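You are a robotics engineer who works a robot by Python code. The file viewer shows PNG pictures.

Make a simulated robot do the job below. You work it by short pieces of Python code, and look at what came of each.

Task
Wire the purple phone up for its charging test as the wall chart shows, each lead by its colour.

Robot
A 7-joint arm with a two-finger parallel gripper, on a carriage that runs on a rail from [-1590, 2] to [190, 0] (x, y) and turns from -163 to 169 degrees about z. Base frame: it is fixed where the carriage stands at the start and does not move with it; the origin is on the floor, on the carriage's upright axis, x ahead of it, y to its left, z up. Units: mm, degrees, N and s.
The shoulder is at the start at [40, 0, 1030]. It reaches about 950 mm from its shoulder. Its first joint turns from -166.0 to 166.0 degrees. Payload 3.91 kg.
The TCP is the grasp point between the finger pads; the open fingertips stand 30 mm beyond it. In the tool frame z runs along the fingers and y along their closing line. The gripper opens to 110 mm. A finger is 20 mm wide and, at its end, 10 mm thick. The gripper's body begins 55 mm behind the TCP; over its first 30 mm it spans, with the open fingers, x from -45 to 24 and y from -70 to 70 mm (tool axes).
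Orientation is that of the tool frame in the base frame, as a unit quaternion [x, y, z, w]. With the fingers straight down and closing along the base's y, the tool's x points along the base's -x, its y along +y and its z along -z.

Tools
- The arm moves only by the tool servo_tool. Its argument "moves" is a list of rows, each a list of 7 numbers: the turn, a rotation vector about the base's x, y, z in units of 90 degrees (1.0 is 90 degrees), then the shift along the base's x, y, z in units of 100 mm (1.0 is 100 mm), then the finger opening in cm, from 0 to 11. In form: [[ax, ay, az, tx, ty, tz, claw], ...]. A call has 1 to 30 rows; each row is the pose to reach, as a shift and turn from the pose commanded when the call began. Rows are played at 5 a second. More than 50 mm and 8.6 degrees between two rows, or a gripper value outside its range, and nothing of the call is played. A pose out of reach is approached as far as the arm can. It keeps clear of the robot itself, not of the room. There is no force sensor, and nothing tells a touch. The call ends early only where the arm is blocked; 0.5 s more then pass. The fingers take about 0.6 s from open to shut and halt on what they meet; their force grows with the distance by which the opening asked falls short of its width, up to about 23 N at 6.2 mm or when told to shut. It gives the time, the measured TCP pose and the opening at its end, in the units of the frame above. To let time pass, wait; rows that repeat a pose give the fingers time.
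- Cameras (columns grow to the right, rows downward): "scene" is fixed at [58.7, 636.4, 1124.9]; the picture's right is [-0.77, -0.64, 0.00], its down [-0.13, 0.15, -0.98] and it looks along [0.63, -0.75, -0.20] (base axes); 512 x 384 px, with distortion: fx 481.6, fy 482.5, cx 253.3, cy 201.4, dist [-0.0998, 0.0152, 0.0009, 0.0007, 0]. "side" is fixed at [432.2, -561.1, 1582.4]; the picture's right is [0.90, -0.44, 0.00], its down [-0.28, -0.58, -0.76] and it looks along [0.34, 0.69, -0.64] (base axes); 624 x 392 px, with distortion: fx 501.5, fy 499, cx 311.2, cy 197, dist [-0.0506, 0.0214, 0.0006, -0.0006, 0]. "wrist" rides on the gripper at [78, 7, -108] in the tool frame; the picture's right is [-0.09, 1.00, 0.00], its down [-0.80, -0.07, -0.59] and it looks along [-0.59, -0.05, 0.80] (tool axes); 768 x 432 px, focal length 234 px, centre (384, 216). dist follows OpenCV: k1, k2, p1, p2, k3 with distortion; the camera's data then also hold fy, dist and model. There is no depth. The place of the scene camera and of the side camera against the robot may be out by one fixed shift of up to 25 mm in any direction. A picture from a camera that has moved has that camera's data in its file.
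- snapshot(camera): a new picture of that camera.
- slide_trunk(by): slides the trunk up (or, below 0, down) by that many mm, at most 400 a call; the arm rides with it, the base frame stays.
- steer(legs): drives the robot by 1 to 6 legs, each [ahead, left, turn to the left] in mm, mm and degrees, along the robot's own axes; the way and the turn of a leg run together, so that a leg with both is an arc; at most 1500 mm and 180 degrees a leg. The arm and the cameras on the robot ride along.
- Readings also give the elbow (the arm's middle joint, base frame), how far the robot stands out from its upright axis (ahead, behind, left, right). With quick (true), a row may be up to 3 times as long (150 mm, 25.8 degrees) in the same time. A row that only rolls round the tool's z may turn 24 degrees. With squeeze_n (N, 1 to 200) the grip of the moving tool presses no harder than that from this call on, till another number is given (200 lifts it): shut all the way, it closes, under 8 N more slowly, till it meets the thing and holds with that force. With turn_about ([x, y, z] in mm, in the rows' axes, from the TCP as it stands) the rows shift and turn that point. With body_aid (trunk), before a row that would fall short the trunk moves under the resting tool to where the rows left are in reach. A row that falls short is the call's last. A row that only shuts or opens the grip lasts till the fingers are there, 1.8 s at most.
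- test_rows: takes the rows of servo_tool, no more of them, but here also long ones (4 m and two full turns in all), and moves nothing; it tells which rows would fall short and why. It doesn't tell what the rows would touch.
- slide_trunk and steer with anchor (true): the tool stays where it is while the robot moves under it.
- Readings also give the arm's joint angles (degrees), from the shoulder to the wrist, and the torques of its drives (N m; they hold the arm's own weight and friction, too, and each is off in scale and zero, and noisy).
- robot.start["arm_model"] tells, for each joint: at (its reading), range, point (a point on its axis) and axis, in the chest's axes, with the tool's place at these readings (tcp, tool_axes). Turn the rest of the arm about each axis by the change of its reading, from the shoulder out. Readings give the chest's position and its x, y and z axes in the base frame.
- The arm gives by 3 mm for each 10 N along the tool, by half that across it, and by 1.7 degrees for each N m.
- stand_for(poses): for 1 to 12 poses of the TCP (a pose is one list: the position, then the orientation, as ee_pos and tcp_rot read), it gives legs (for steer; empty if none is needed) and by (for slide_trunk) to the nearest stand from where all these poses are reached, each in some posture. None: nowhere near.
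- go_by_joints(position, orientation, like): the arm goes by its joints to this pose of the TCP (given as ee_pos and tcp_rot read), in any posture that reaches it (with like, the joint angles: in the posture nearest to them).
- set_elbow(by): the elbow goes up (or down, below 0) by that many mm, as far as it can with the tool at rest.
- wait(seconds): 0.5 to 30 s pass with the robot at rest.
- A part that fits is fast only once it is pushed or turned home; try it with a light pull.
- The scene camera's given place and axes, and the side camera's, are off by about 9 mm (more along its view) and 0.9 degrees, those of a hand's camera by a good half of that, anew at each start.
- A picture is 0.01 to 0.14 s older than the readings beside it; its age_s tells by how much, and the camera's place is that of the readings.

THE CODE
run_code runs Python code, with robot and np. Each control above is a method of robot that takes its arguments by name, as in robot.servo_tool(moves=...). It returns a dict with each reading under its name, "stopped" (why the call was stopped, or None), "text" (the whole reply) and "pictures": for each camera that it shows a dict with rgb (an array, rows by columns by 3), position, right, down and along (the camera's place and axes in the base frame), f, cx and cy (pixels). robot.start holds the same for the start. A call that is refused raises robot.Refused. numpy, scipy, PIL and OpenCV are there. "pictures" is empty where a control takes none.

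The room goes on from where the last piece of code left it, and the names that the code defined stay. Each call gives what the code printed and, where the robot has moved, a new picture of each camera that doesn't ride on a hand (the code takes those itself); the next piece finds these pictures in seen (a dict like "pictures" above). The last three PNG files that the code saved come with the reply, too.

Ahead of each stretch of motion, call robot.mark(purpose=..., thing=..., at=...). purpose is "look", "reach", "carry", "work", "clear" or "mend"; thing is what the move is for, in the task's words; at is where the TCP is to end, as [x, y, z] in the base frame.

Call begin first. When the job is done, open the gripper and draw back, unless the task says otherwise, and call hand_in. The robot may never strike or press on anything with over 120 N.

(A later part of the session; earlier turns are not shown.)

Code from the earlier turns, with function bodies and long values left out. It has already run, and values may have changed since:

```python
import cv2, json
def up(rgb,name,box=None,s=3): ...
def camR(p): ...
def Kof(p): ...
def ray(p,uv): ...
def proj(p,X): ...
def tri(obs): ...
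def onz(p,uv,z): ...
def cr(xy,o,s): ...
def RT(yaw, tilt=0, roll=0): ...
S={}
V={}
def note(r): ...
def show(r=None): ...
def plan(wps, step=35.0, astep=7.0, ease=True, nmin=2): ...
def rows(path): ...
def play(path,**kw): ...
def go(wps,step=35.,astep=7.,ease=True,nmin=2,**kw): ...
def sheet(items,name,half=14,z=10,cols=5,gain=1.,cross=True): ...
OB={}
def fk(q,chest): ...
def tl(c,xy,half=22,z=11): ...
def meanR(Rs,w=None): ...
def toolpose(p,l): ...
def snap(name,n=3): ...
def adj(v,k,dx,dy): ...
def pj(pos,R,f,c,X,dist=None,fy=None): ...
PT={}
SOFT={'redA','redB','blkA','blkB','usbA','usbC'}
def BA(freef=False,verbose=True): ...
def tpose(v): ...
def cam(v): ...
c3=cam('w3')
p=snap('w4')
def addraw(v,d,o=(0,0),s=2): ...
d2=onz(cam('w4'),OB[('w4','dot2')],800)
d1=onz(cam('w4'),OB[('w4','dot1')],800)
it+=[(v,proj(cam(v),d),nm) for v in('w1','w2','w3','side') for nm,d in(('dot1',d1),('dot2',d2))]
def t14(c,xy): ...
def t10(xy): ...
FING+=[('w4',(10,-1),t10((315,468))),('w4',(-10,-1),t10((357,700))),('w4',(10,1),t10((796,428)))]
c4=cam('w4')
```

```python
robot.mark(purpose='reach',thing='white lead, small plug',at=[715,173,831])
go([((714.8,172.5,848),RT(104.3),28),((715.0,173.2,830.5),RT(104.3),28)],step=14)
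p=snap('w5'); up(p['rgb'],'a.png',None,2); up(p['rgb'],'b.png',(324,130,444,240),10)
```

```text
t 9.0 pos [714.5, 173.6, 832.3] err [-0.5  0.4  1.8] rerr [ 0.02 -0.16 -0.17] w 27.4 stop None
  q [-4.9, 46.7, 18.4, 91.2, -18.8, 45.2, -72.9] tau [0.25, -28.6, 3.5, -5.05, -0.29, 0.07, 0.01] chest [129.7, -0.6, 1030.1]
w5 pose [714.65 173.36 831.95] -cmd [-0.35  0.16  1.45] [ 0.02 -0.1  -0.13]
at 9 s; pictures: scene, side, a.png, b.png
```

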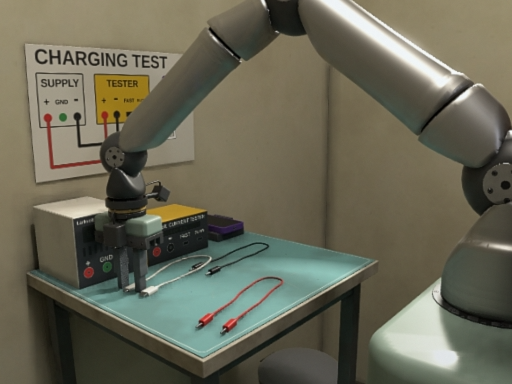

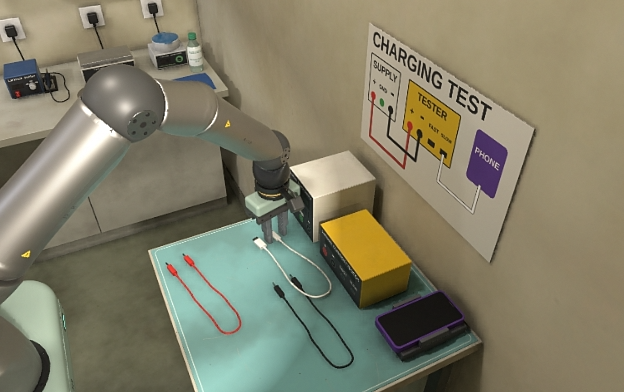

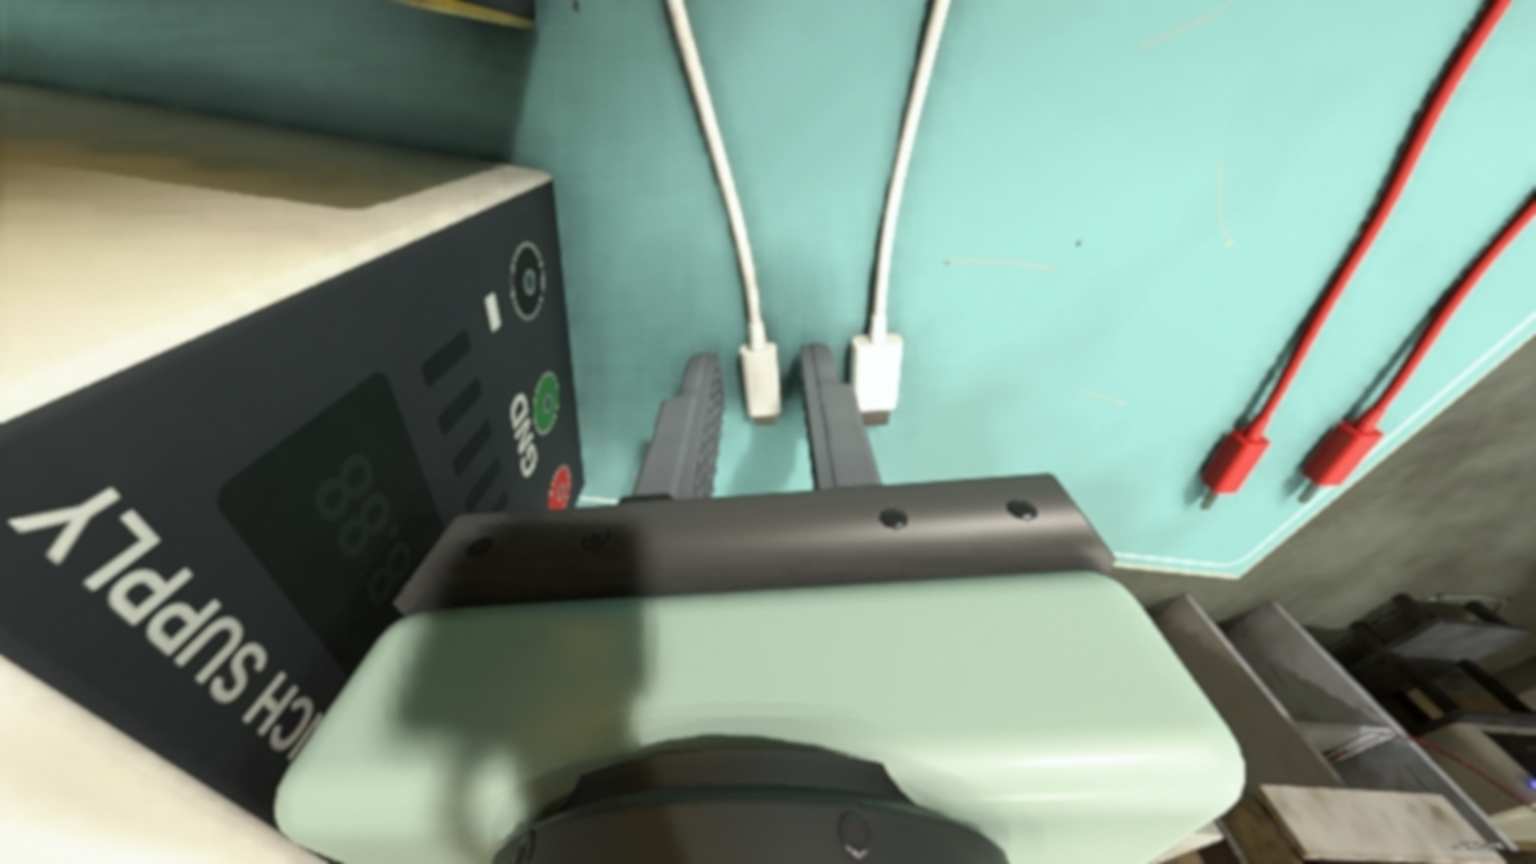

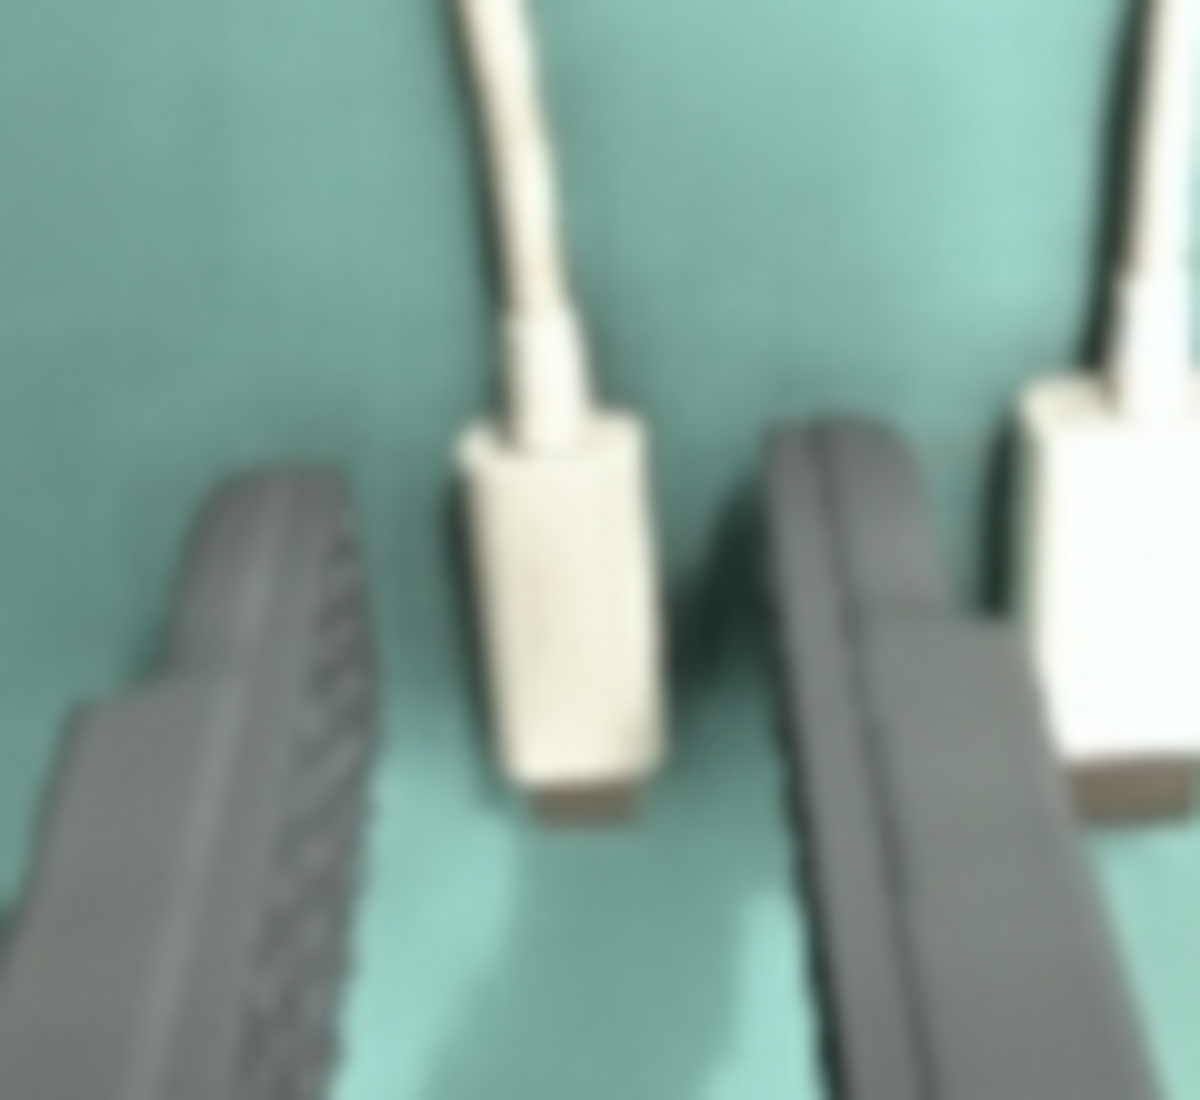

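```python
V['scene5']=seen['scene'];V['side5']=seen['side']
def darkdot(v,uv,r=3,sign=1):
    g=cv2.GaussianBlur(V[v]['rgb'].astype(float).mean(2),(0,0),.7); bg=cv2.medianBlur(V[v]['rgb'],11).astype(float).mean(2)
    d=sign*(bg-g); u,w_=int(round(uv[0])),int(round(uv[1])); sub=d[max(w_-r,0):w_+r+1,u-r:u+r+1]; j,i=np.unravel_index(sub.argmax(),sub.shape); u+=i-r; w_=max(w_-r,0)+j
    a=d[w_,u-1:u+2];b=d[w_-1:w_+2,u]
    return (u+.5*(a[0]-a[2])/(a[0]-2*a[1]+a[2]),w_+.5*(b[0]-b[2])/(b[0]-2*b[1]+b[2]))
addraw('w5',{'table+':(1240,577),'S-':(528,281),'Sg':(546,403),'sup_bf-':(551,175),'dot1':(576,5),'dot2':(1078,243),'redA':(1236,460),'redB':(1341,453)})
for k in('dot1','dot2'):
    for v in('w3','w4','w5'): a=darkdot(v,OB[(v,k)],2);print(v,k,np.array(a),np.array(OB[(v,k)]));OB[(v,k)]=a
OB[('w5','Cf')]=t10((585,781));OB[('w5','Ctip')]=t10((588,827));OB[('w5','Cr')]=t10((550,418))
OB[('w5','Af')]=cr((877.5,410.5),(0,0),2);OB[('w3','Af')]=t14((410,207),(1085-672,445))
BA()
sheet([(v,uv,k) for (v,k),uv in OB.items() if v=='w5'],'a.png',half=22,z=7,cols=4,gain='auto')
def intool(v,X): t,R=tpose(v); return R.inv().apply(np.array(X)-t)
for k in('Cf','Ctip','Cr','dot1','dot2'): print(k,intool('w5',PT[k]))
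print(tpose('w5')[0])
up(seen['scene']['rgb'],'b.png',(100,255,180,310),14)
```

```text
w3 dot1 [315.83 181.15] [315.9 180.7]
w4 dot1 [303.18  43.34] [303.05  43.25]
w5 dot1 [287.38   2.43] [287.75   2.25]
w3 dot2 [433.81 159.03] [433.9 159.1]
w4 dot2 [494.77 115.77] [494.75 115.75]
w5 dot2 [538.77 121.22] [538.75 121.25]
cost 34.00646253360973 n 320 he [ 5.21  2.79 -8.64 -0.05 -0.08  0.43] sd [0.64 0.37 1.09 0.13 0.1  0.11] extra [-0.   -0.48  0.69  0.1 ]
scene [-10.92   2.69  -1.69  -0.56  -0.04   0.19] side [ 1.13 -7.87  7.02 -0.16  0.24  0.03]
sup_tf+ [781.96 238.88 927.94] [1.3  1.54 1.77]
sup_tf- [780.67 121.14 929.13] [1.06 1.06 1.52]
sup_tb+ [929.74 238.41 928.46] [1.87 1.82 2.15]
sup_tb- [929.02 120.81 929.36] [1.85 1.58 2.05]
sup_bf- [781.29 120.5  801.98] [0.73 0.74 1.96]
tes_tf+ [781.5   88.92 884.72] [0.81 0.71 1.59]
tes_tf- [779.75 -79.32 885.86] [1.17 0.84 1.71]
tes_bf- [781.42 -79.11 802.61] [1.1  0.87 1.97]
tes_tb- [888.48 -79.45 885.02] [1.63 0.95 1.71]
table+ [450.4  258.47 798.35] [0.8  0.79 1.37]
redA [521.74 183.16 805.88] [0.9  0.85 1.47]
redB [482.98 173.35 805.79] [0.92 0.79 1.42]
blkA [698.49  30.37 807.34] [2.2  2.28 2.61]
blkB [659.06  24.96 806.11] [1.06 1.09 2.46]
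usbC [714.02 175.4  804.82] [0.91 1.41 2.24]
usbA [674.41 166.19 805.63] [1.26 1.6  2.24]
S+ [781.02 218.16 826.81] [0.76 1.31 1.83]
Sg [780.73 179.95 827.11] [0.7  1.12 1.79]
S- [780.66 141.89 826.9 ] [0.74 0.89 1.84]
T+ [780.78  64.64 827.12] [0.96 0.87 1.8 ]
T- [780.71  28.65 827.09] [0.97 0.78 1.8 ]
Tf [780.07 -12.3  827.15] [1.02 0.75 1.83]
Ts [779.79 -53.49 828.33] [1.07 0.78 1.85]
table- [ 450.34 -241.26  796.19] [1.72 1.1  5.67]
tes_bf+ [780.85  88.59 805.51] [0.99 0.73 2.56]
dot1 [771.82  83.57 801.08] [0.61 0.63 1.78]
dot2 [625.76 115.47 800.12] [0.57 0.55 1.43]
Cf [711.02 189.63 805.2 ] [0.43 1.62 2.55]
Ctip [710.18 194.48 804.03] [0.44 1.7  2.58]
Cr [717.6  162.35 802.15] [0.41 1.3  2.62]
Af [671.76 178.5  809.39] [0.62 1.2  1.99]
big: [('scene', 'tes_tf+', [-1.6, -0.1]), ('w2', 'redA', [-1.2, -0.5]), ('w2', 'redB', [-1.3, -0.7]), ('w5', 'redA', [-0.4, 1.1])]
Cf [-16.51  -0.08  26.87]
Ctip [-21.41  -0.45  28.04]
Cr [11.56  0.19 29.91]
dot1 [101.18 -33.18  31.03]
dot2 [ 34.63 100.69  31.81]
[714.93 173.59 832.07]
at 9 s; pictures: a.png, b.png
```

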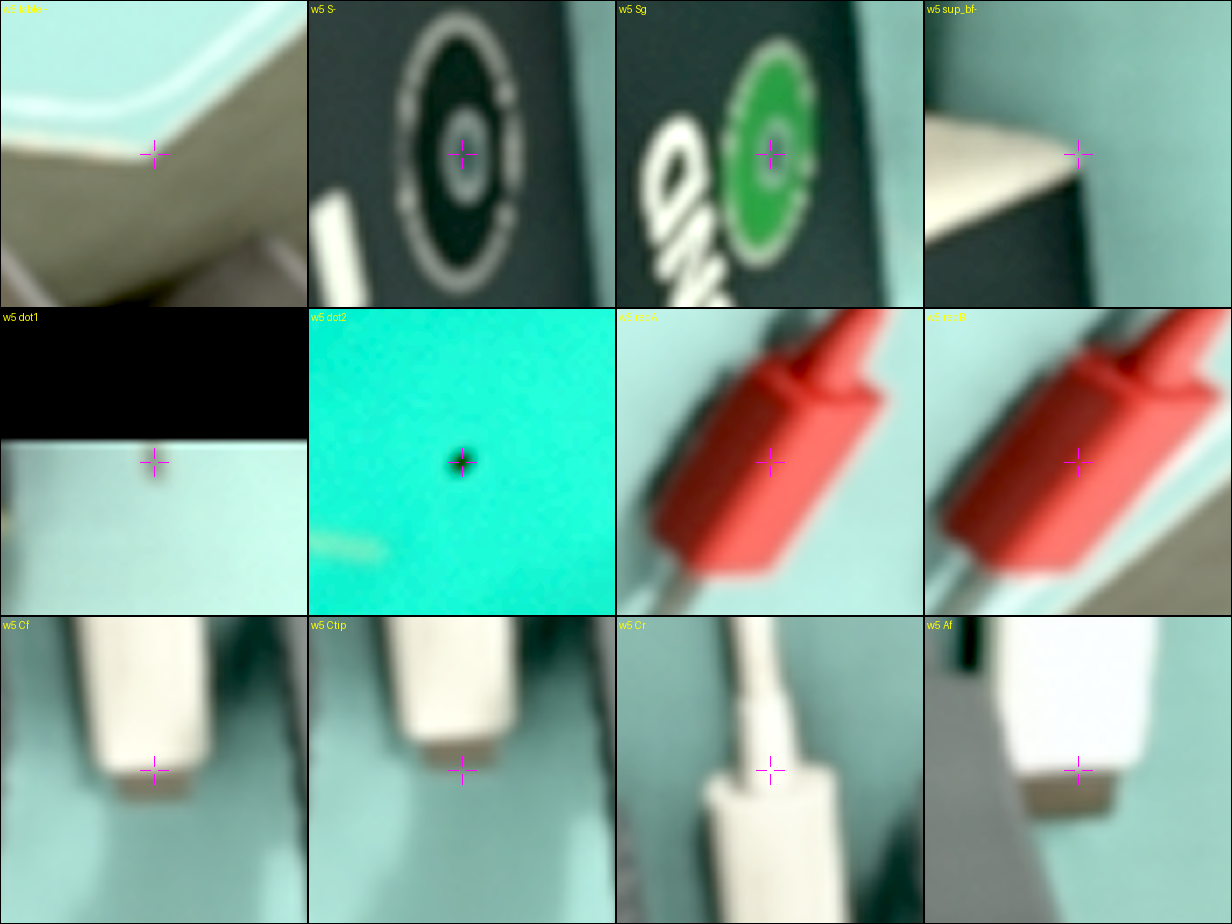

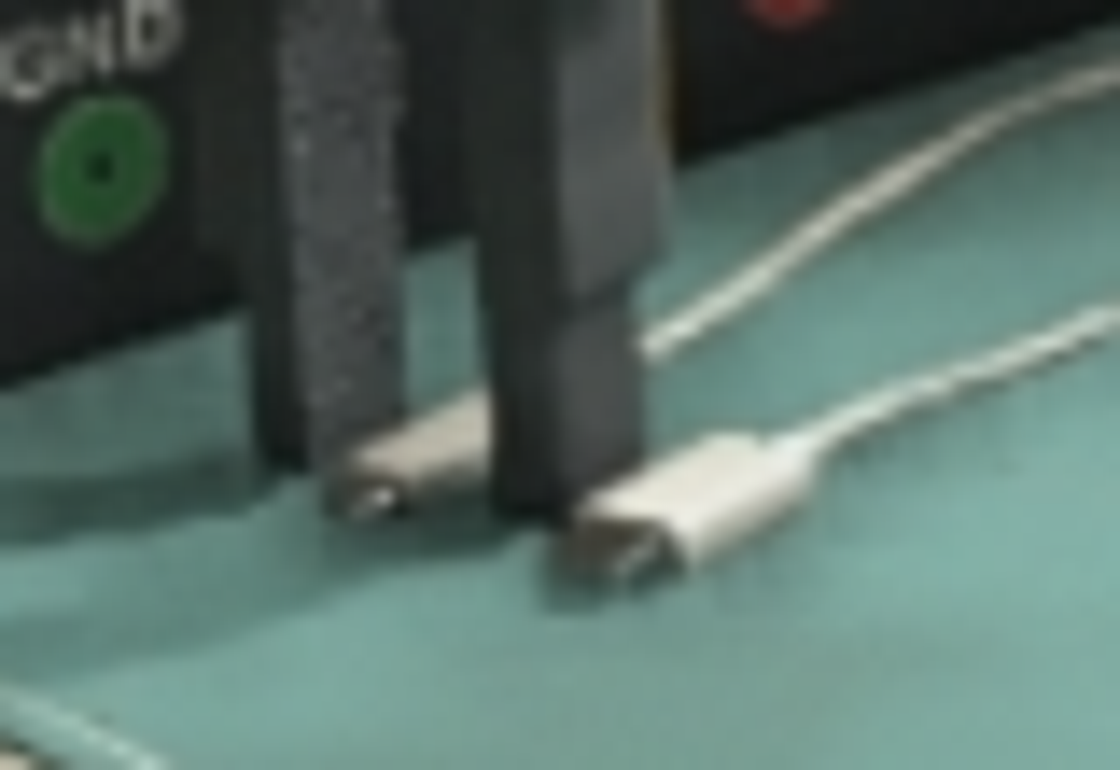

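```python
adj('w5','S-',.4,.3);adj('w5','Sg',.4,0)
play([(S['cp']+[0,0,-.7],S['cR'],0.)])
p=snap('w6'); up(p['rgb'],'b.png',(324,130,444,240),10)
```

```text
t 9.6 pos [714.4, 173.6, 832.4] err [-0.6  0.4  2.6] rerr [ 0.07  0.09 -0.08] w 10.8 stop None
  q [-5.0, 46.8, 18.4, 91.0, -18.8, 45.5, -72.9] tau [0.1, -28.53, 3.79, -4.87, -0.26, -0.5, 0.01] chest [129.4, -0.7, 1030.1]
w6 pose [714.59 173.15 832.18] -cmd [-0.41 -0.05  2.38] [-0.05  0.1  -0.1 ]
at 10 s; pictures: scene, side, b.png
```

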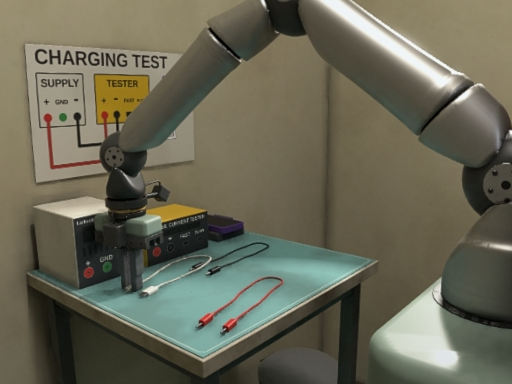

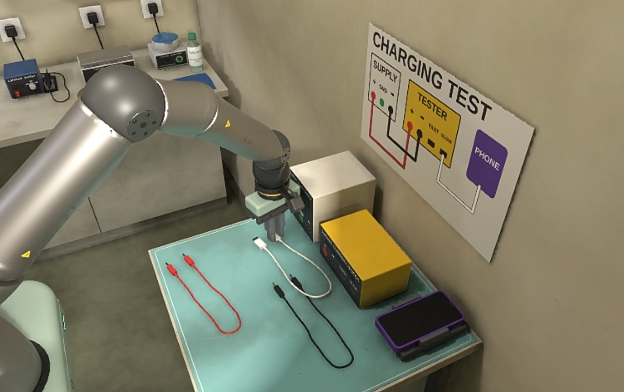

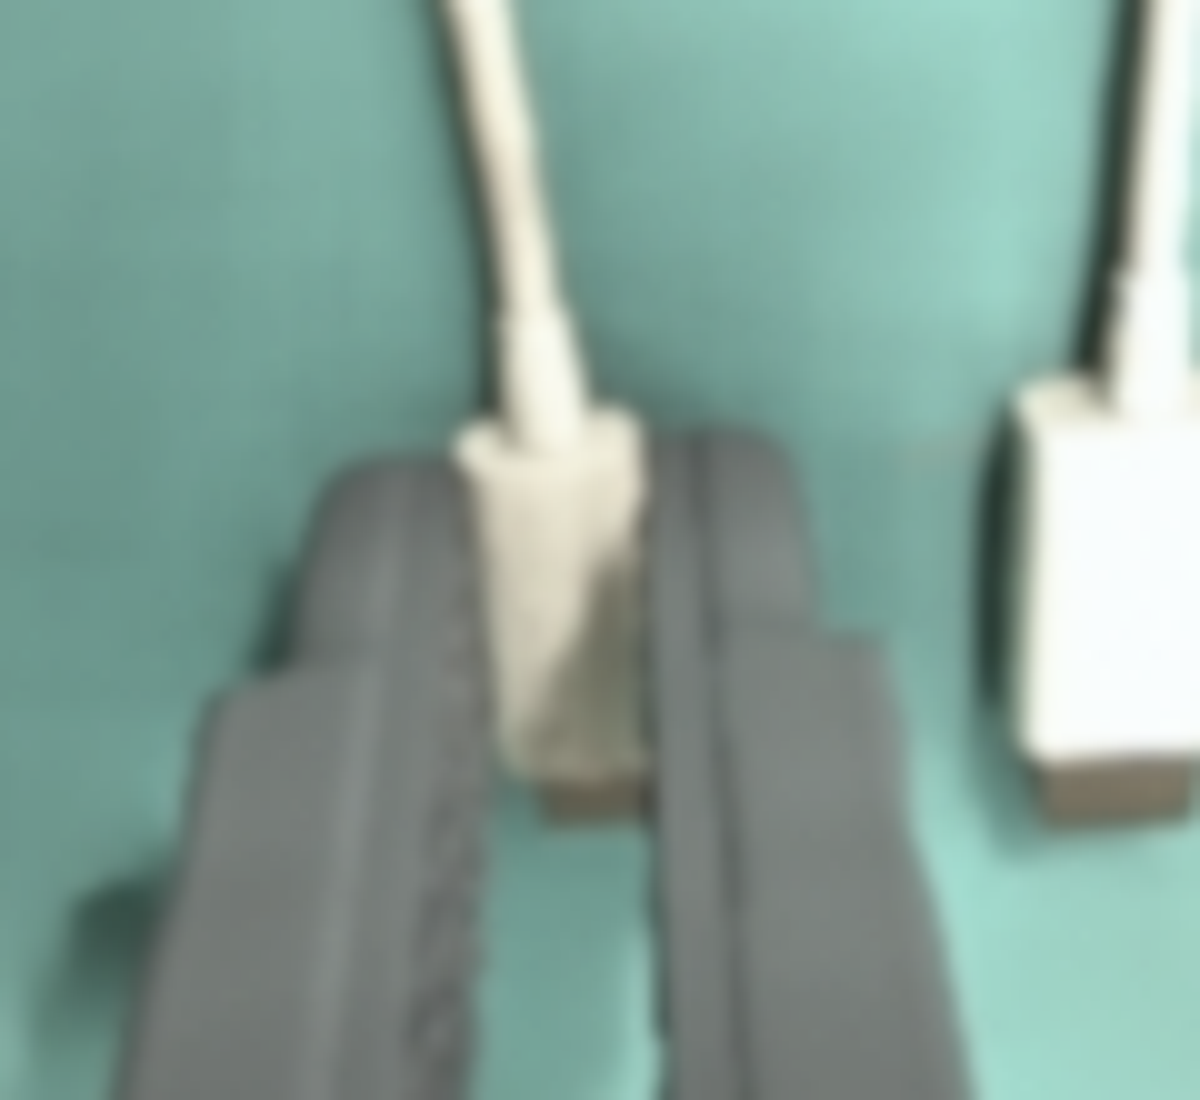

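```python
print(tri([(cam('scene'),cr((897,791),(10,30),4)),(cam('side'),cr((985,835),(140,130),4))]))
print(tri([(cam('scene'),cr((933,768),(10,30),4)),(cam('side'),cr((1030,880),(140,130),4))]))
robot.mark(purpose='carry',thing='white lead, small plug to the phone',at=[750,-166,857])
go([((713,168,862),RT(102),0),((706,105,895),RT(72),0),((708,-10,895),RT(30),0)],step=28,astep=6.5)
p=snap('w7'); up(p['rgb'],'a.png',None,2)
go([((722,-105,880),RT(8),0)],step=28)
p=snap('w8'); up(p['rgb'],'b.png',None,2)
```

```text
(array([ 782.32, -169.85,  825.92]), array([2.22, 2.22]))
(array([ 783.23, -202.23,  833.61]), array([1.52, 1.52]))
t 12.8 pos [709.5, -9.5, 894.4] err [ 1.5  0.5 -0.6] rerr [ 0.36 -0.02 -0.34] w 10.8 stop None
  q [2.9, 35.4, 2.3, 97.7, -1.3, 46.8, -29.8] tau [0.14, -27.88, 1.66, -5.7, -0.31, 0.1, 0.07] chest [129.9, -0.6, 1030.0]
w7 pose [709.62  -9.96 894.16] -cmd [ 1.62  0.04 -0.84] [ 0.4  -0.07 -0.31]
t 14.3 pos [722.3, -106.1, 879.8] err [ 0.3 -1.1 -0.2] rerr [ 0.02 -0.23  0.26] w 10.8 stop None
  q [8.6, 39.4, -3.2, 93.0, 3.0, 47.5, -21.3] tau [0.01, -30.61, 1.08, -5.05, -0.33, -0.01, 0.02] chest [129.8, -0.5, 1030.0]
w8 pose [ 721.68 -105.59  879.61] -cmd [-0.32 -0.59 -0.39] [ 0.11 -0.23  0.23]
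at 14 s; pictures: scene, side, a.png, b.png
```

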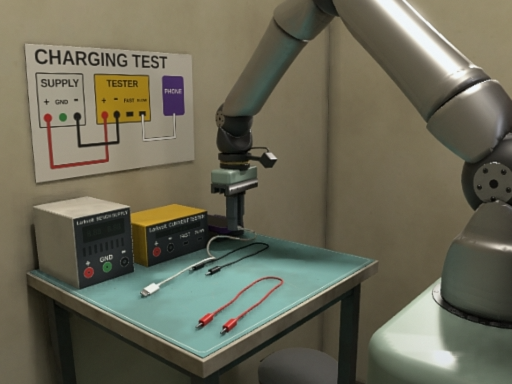

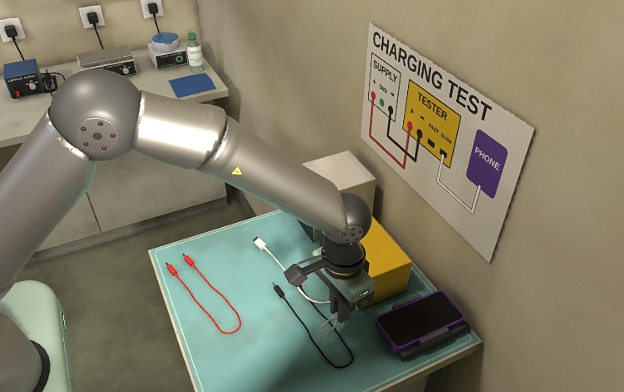

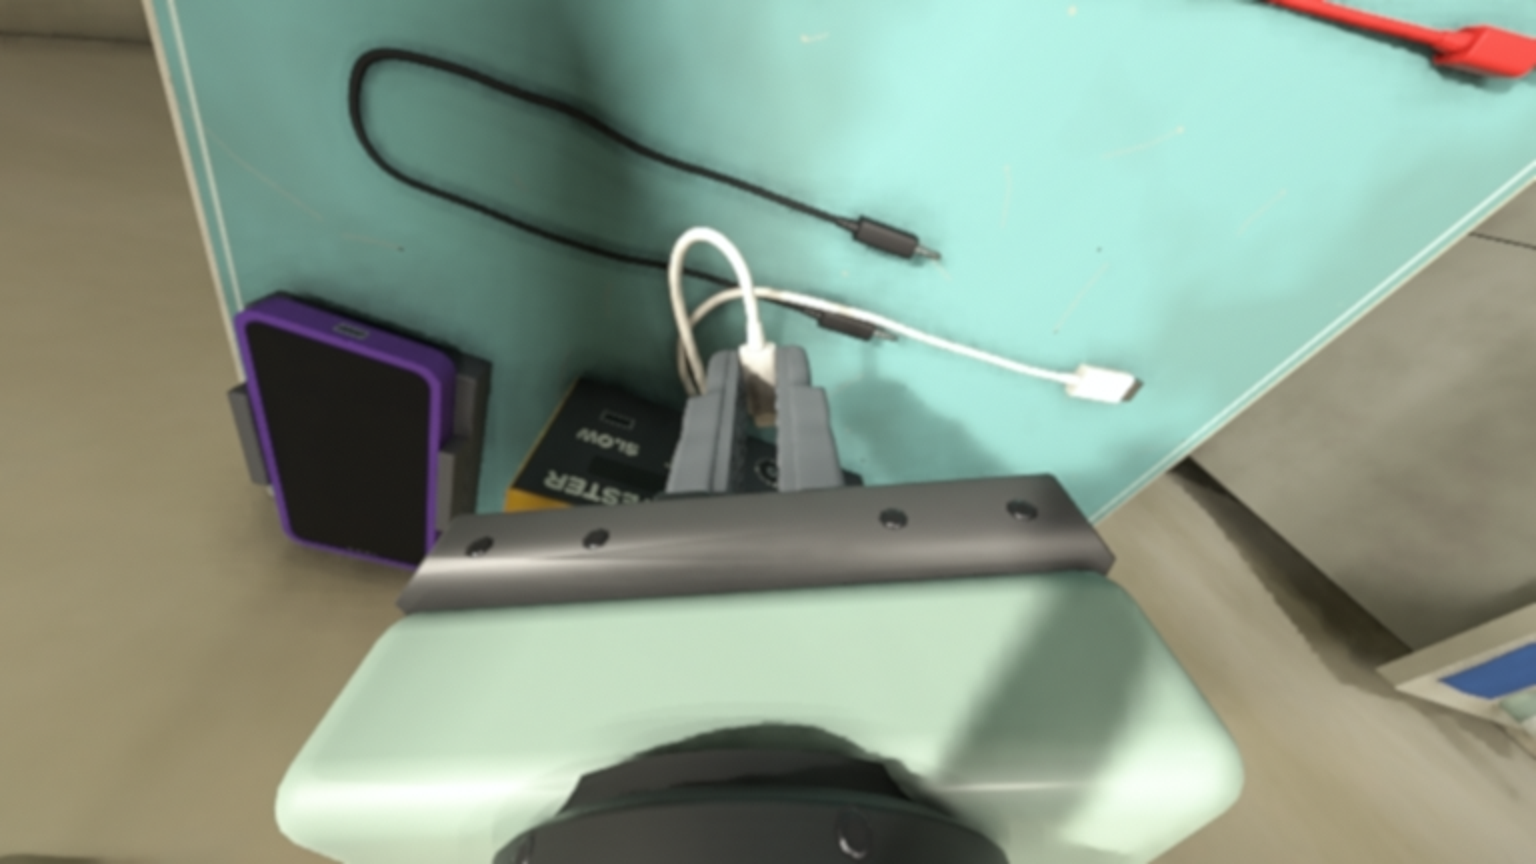

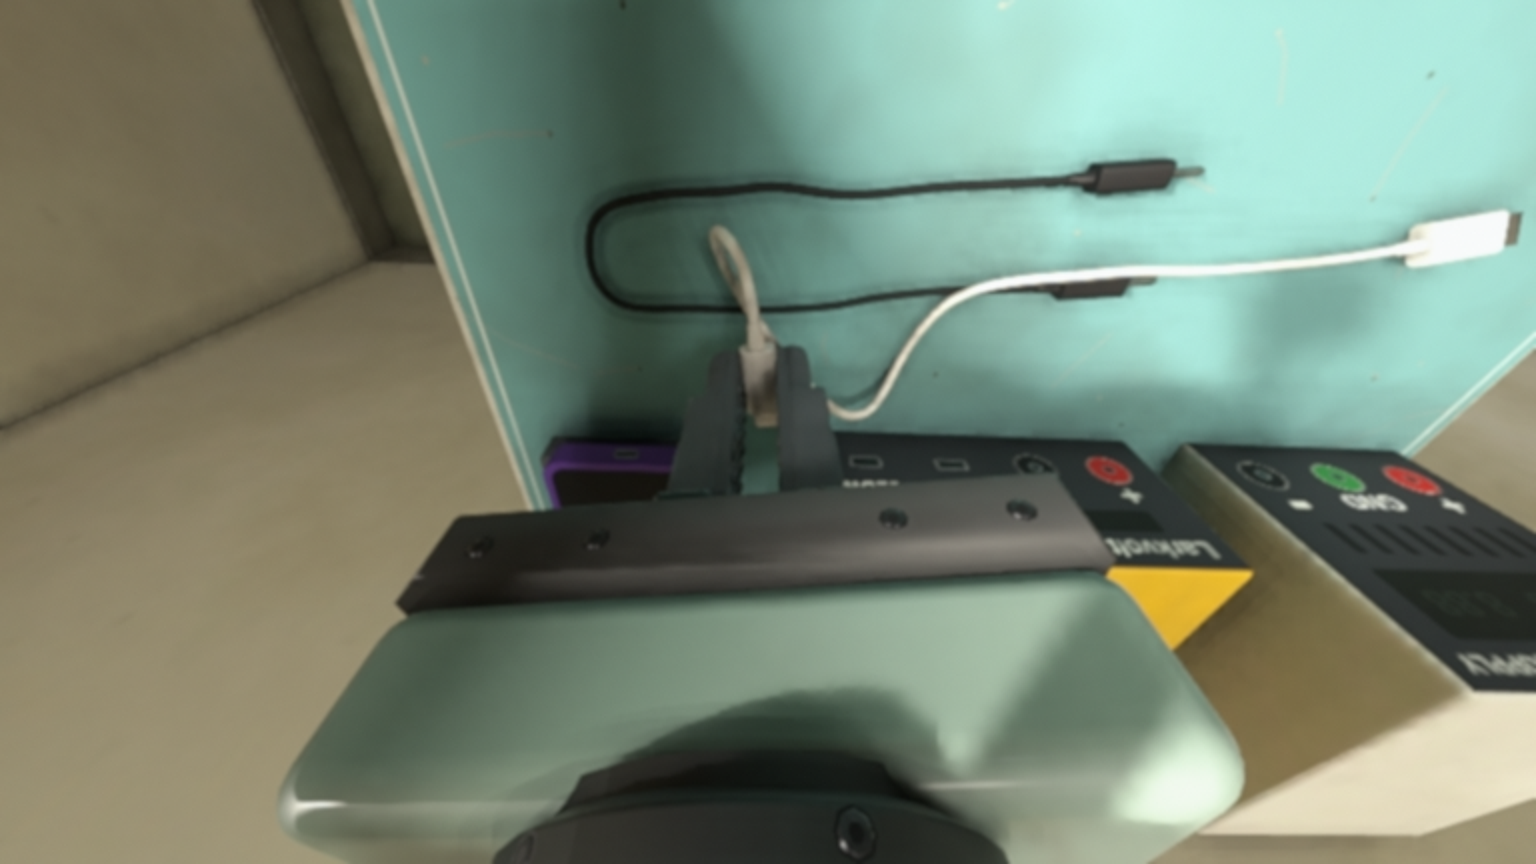

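```python
V['scene8']=seen['scene'];V['side8']=seen['side']
addraw('w7',{'port':(350,331),'Ts':(617,420),'dot2':(1099,249),'dot3':(401,249),'blkB':(886,238),'tes_bf-':(580,379),'tes_tf-':(507,488)})
addraw('w8',{'port':(626,454),'Ts':(866,462),'Tf':(951,465),'T+':(1108,470),'S-':(1263,475),'Sg':(1337,478),'S+':(1411,480),'dot2':(1430,74),'blkB':(1133,176),'tes_tf+':(1253,573),'sup_bf-':(1186,443),'sup_tf-':(1470,692),'dot4':(936,374)})
OB[('side','dot3')]=cr((909,877),(140,130),4)
for v in('w7','w8'): OB[(v,'dot2')]=darkdot(v,OB[(v,'dot2')],2)
OB[('w7','dot3')]=darkdot('w7',OB[('w7','dot3')],2);OB[('side','dot3')]=darkdot('side',OB[('side','dot3')],2)
sheet([(v,uv,k) for (v,k),uv in OB.items() if v in('w7','w8') and k[:3] not in('dot','blk')],'a.png',half=14,z=11,cols=5,gain='auto')
sheet([('w5',(382,200),''),('w6',(382,200),''),('w7',(382,200),''),('w8',(382,200),'')],'b.png',half=32,z=10,cols=2)
for k in('dot1','dot2'): print(k,proj(cam('w7'),PT[k]),proj(cam('w8'),PT[k]))
```

```text
dot1 [431.6  230.04] [561.22 212.55]
dot2 [550.31 123.75] [716.61  37.14]
at 14 s; pictures: a.png, b.png
```

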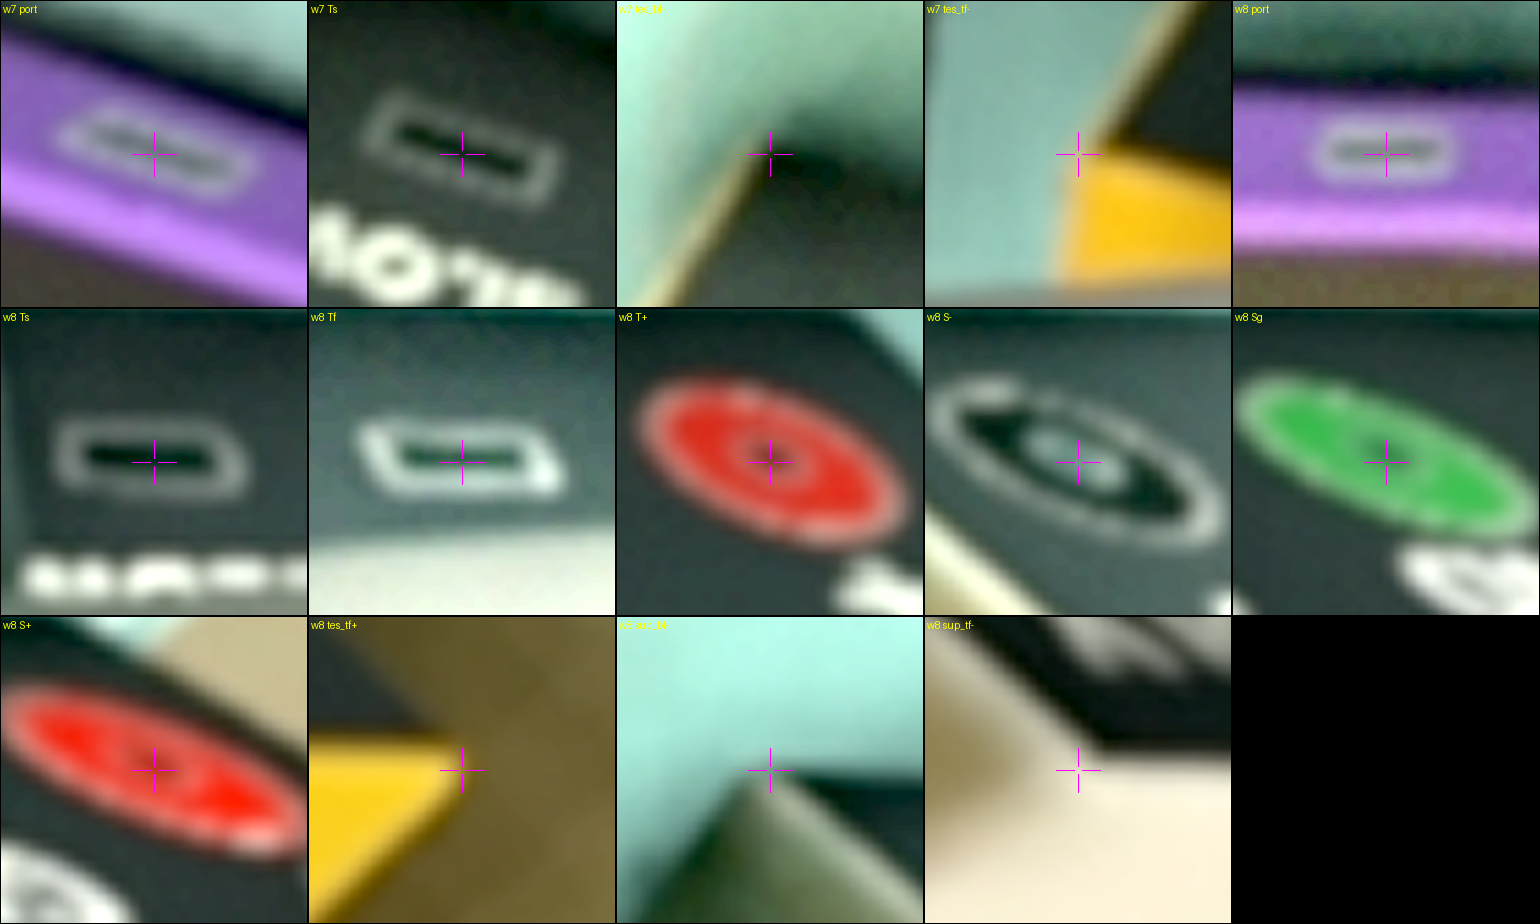

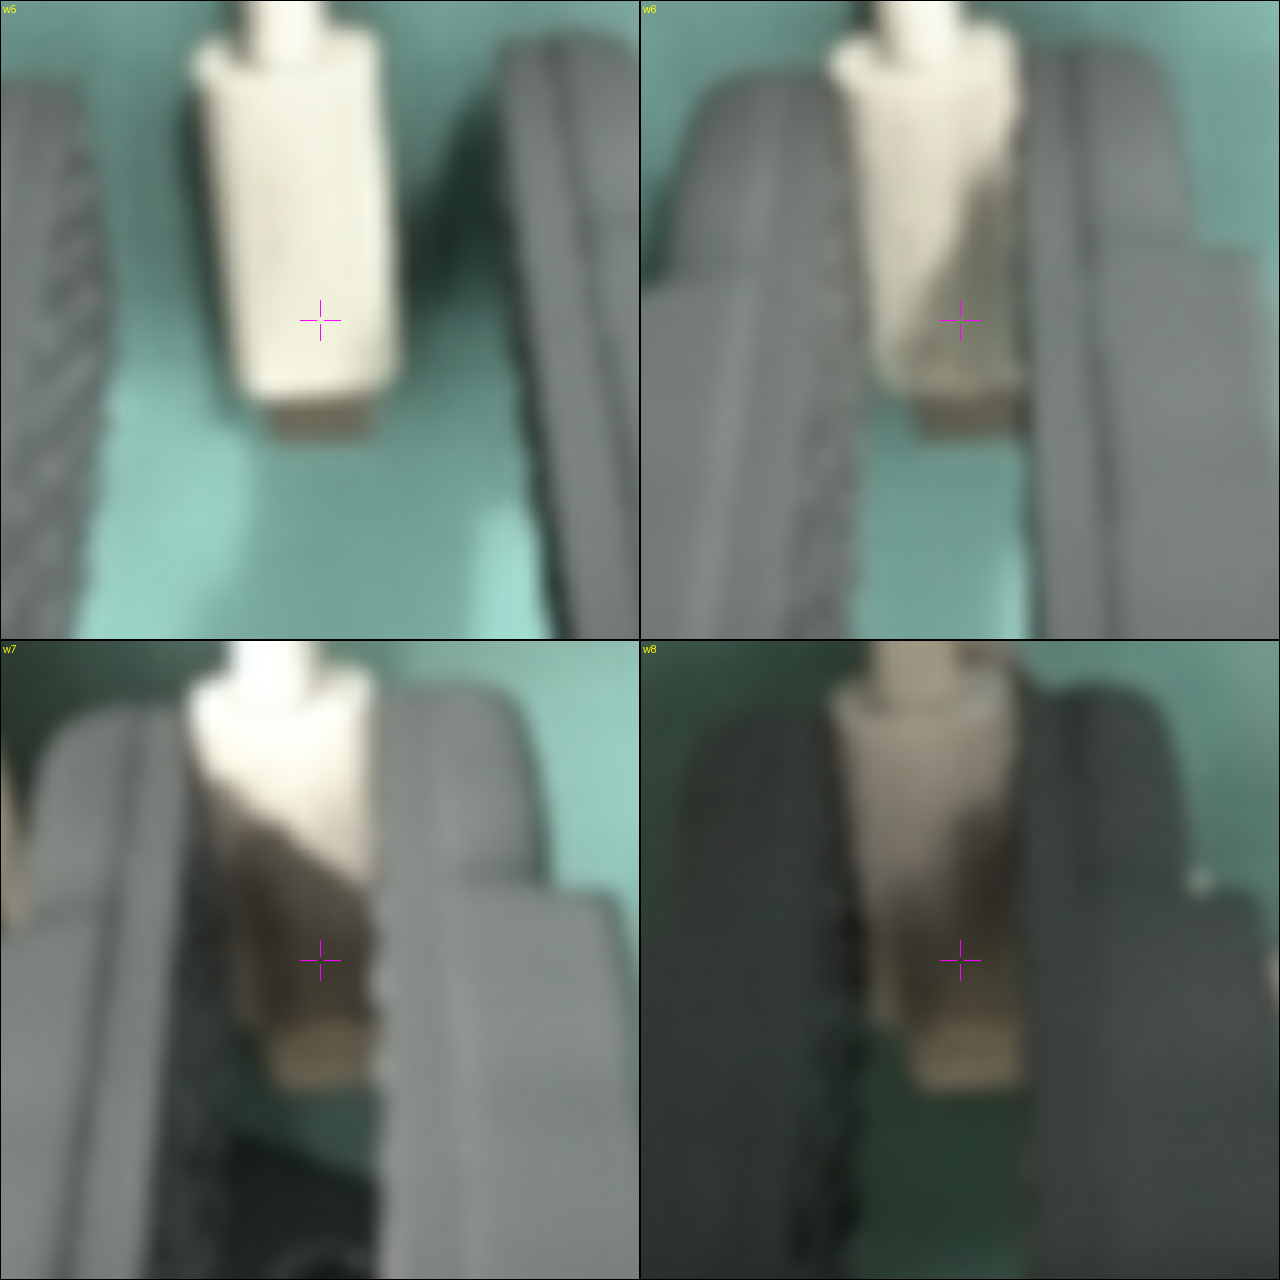

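```python
adj('w7','port',.2,-.2);adj('w7','Ts',0,-.4);adj('w8','port',-.1,-.3);adj('w8','Ts',-.4,-.3);adj('w8','Tf',0,-.3);adj('w8','T+',.2,0);adj('w8','S-',-.3,0);adj('w8','Sg',0,-.3);adj('w8','tes_tf+',1.2,-1);adj('w8','sup_bf-',-1,-.3);adj('w7','tes_bf-',-.6,-2);adj('w7','tes_tf-',-.3,-.5)
del OB[('w8','sup_tf-')]
SOFT|={'tes_tf+','tes_tf-','tes_bf-','tes_bf+','sup_bf-','sup_tf-','tes_tb-','table+'}
OB[('scene','port')]=cr((897,791),(10,30),4)
it=[]
for v in('w7','w8'):
    it.append((v,proj(cam(v),onz(cam('w8'),OB[('w8','dot4')],800.5)),'dot4'))
it+=[('w8',(561.2,212.5),'dot1'),('scene',OB[('scene','port')],'port'),('w2',proj(cam('w2'),[781,-168,827]),'port'),('w3',proj(cam('w3'),onz(cam('w8'),OB[('w8','dot4')],800.5)),'dot4')]
sheet(it,'a.png',half=14,z=11,cols=3,gain='auto')
BA()
print(intool('w5',PT['Ctip']),intool('w5',PT['Cf']))
```

```text
cost 24.031822902619638 n 372 he [ 5.25  2.7  -8.79 -0.04 -0.05  0.46] sd [0.56 0.33 0.96 0.13 0.1  0.1 ] extra [ 0.   -0.48  0.72  0.1 ]
scene [-11.54   1.61  -0.57  -0.66  -0.08   0.34] side [  3.91 -11.27   4.39   0.01   0.02  -0.07]
sup_tf+ [781.48 238.49 928.46] [1.21 1.46 1.63]
sup_tf- [780.48 120.94 929.53] [1.61 1.36 1.98]
sup_tb+ [929.04 238.11 929.11] [1.69 1.74 1.92]
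sup_tb- [928.56 120.53 929.81] [1.7  1.54 1.88]
sup_bf- [781.03 120.37 802.67] [0.84 0.86 1.94]
tes_tf+ [781.56  88.9  884.56] [0.83 0.75 1.47]
tes_tf- [780.02 -79.78 885.2 ] [1.8  0.79 2.13]
tes_bf- [781.36 -79.4  801.99] [1.75 0.88 2.72]
tes_tb- [888.51 -79.72 884.77] [2.52 0.99 2.15]
table+ [450.38 258.42 798.52] [1.01 1.03 1.53]
redA [521.69 183.1  805.99] [0.89 0.82 1.46]
redB [482.92 173.27 805.92] [0.91 0.76 1.41]
blkA [698.78  30.01 807.09] [2.19 2.26 2.58]
blkB [659.16  25.04 807.29] [0.6  0.96 2.12]
usbC [713.95 175.32 805.  ] [0.91 1.38 2.18]
usbA [674.29 166.05 805.78] [1.27 1.59 2.2 ]
S+ [780.72 217.99 827.22] [0.64 1.22 1.56]
Sg [780.55 179.83 827.23] [0.6  1.02 1.54]
S- [780.5  141.86 827.15] [0.57 0.79 1.48]
T+ [780.54  64.51 827.31] [0.79 0.79 1.55]
T- [780.72  28.45 827.  ] [0.94 0.7  1.7 ]
Tf [780.15 -12.47 827.13] [0.91 0.57 1.62]
Ts [779.88 -53.75 827.71] [0.98 0.46 1.64]
table- [ 450.26 -241.17  795.86] [1.71 1.09 5.74]
tes_bf+ [781.07  88.63 804.89] [2.03 1.   5.13]
dot1 [771.91  83.53 801.01] [0.6  0.53 1.72]
dot2 [625.84 115.33 800.02] [0.37 0.47 1.25]
Cf [711.01 189.88 804.8 ] [0.42 1.63 2.56]
Ctip [710.17 194.72 803.65] [0.43 1.7  2.58]
Cr [717.61 162.56 801.65] [0.4  1.29 2.6 ]
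Af [671.72 178.57 809.18] [0.62 1.19 1.98]
port [ 780.2  -165.93  827.36] [1.74 1.09 2.27]
dot3 [ 750.39 -161.94  799.88] [1.06 0.85 1.84]
big: [('scene', 'tes_tf+', [-1.9, 0.0]), ('scene', 'blkB', [-0.6, -1.0]), ('side', 'tes_bf-', [-0.8, 1.1]), ('w2', 'table+', [1.6, -0.4]), ('w2', 'redB', [-0.8, -1.0]), ('w4', 'table+', [-0.3, -1.1]), ('w5', 'redA', [-0.3, 1.2])]
[-21.66  -0.47  28.33] [-16.76  -0.11  27.18]
at 14 s; pictures: a.png
```

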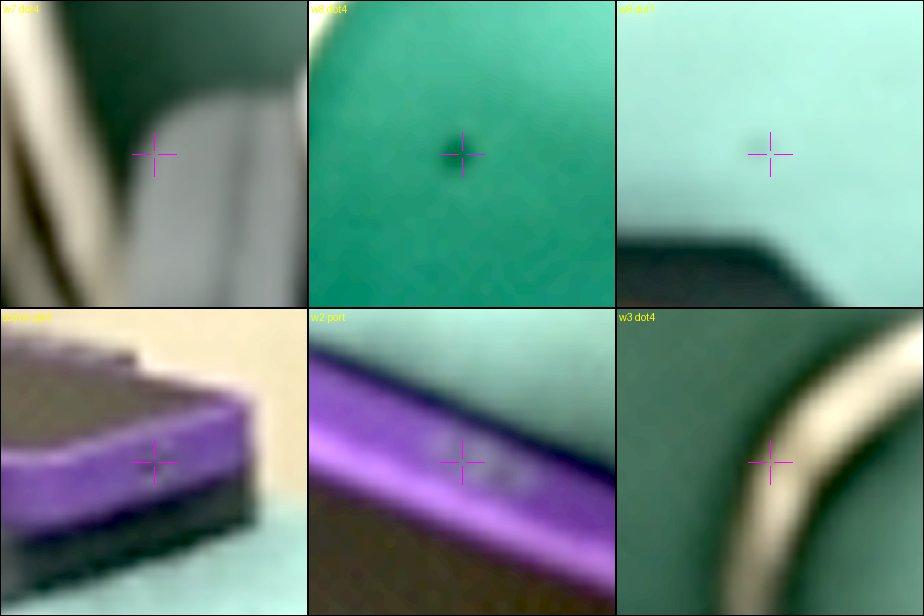

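```python
OB[('w2','port')]=tuple(proj(cam('w2'),[781,-168,827])+[1.6,-.2]); del OB[('scene','port')]
c7=cam('w7')
a=onz(c7,cr((268,322),(0,0),2),833.5);b=onz(c7,cr((415,374),(0,0),2),833.5);print(a,b)
a=onz(c7,cr((245,330),(0,0),2),833.5);b=onz(c7,cr((290,530),(0,0),2),833.5);print(a,b)
BA(verbose=False);print(PT['port'])
robot.mark(purpose='carry',thing='white lead, small plug to the phone',at=[753,-166,856])
go([((738,-155,862),RT(1),0),((753,-165.7,855.5),RT(0),0)],step=18)
p=snap('w9'); up(p['rgb'],'a.png',None,2); up(p['rgb'],'b.png',(334,160,434,250),12)
```

```text
[ 784.31 -191.24  833.5 ] [ 786.55 -138.06  833.5 ]
[ 792.05 -200.17  833.5 ] [ 922.38 -200.34  833.5 ]
cost 24.06485468301632 n 372 he [ 5.31  2.72 -8.78 -0.05 -0.06  0.45] sd [0.56 0.33 0.96 0.13 0.09 0.1 ] extra [ 0.   -0.47  0.72  0.1 ]
scene [-11.47   0.89  -1.25  -0.62  -0.12   0.34] side [  3.78 -11.21   4.29   0.01   0.03  -0.07]
big: [('scene', 'tes_tf+', [-1.8, -0.0]), ('scene', 'blkB', [-0.5, -1.0]), ('side', 'tes_bf-', [-0.8, 1.1]), ('w2', 'table+', [1.6, -0.4]), ('w2', 'redB', [-0.7, -1.0]), ('w4', 'table+', [-0.3, -1.1]), ('w5', 'redA', [-0.3, 1.2])]
[ 780.36 -166.13  826.95]
t 16.0 pos [753.6, -165.1, 856.5] err [0.6 0.6 1. ] rerr [ 0.11 -0.23 -0.  ] w 10.8 stop None
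  q [12.7, 47.3, -5.0, 82.2, 4.9, 50.5, -19.2] tau [-0.04, -32.42, 0.83, -5.6, -0.28, 0.1, 0.07] chest [129.8, -0.5, 1030.0]
w9 pose [ 752.84 -164.98  856.07] -cmd [-0.16  0.72  0.57] [ 0.1  -0.26 -0.03]
at 16 s; pictures: scene, side, a.png, b.png
```

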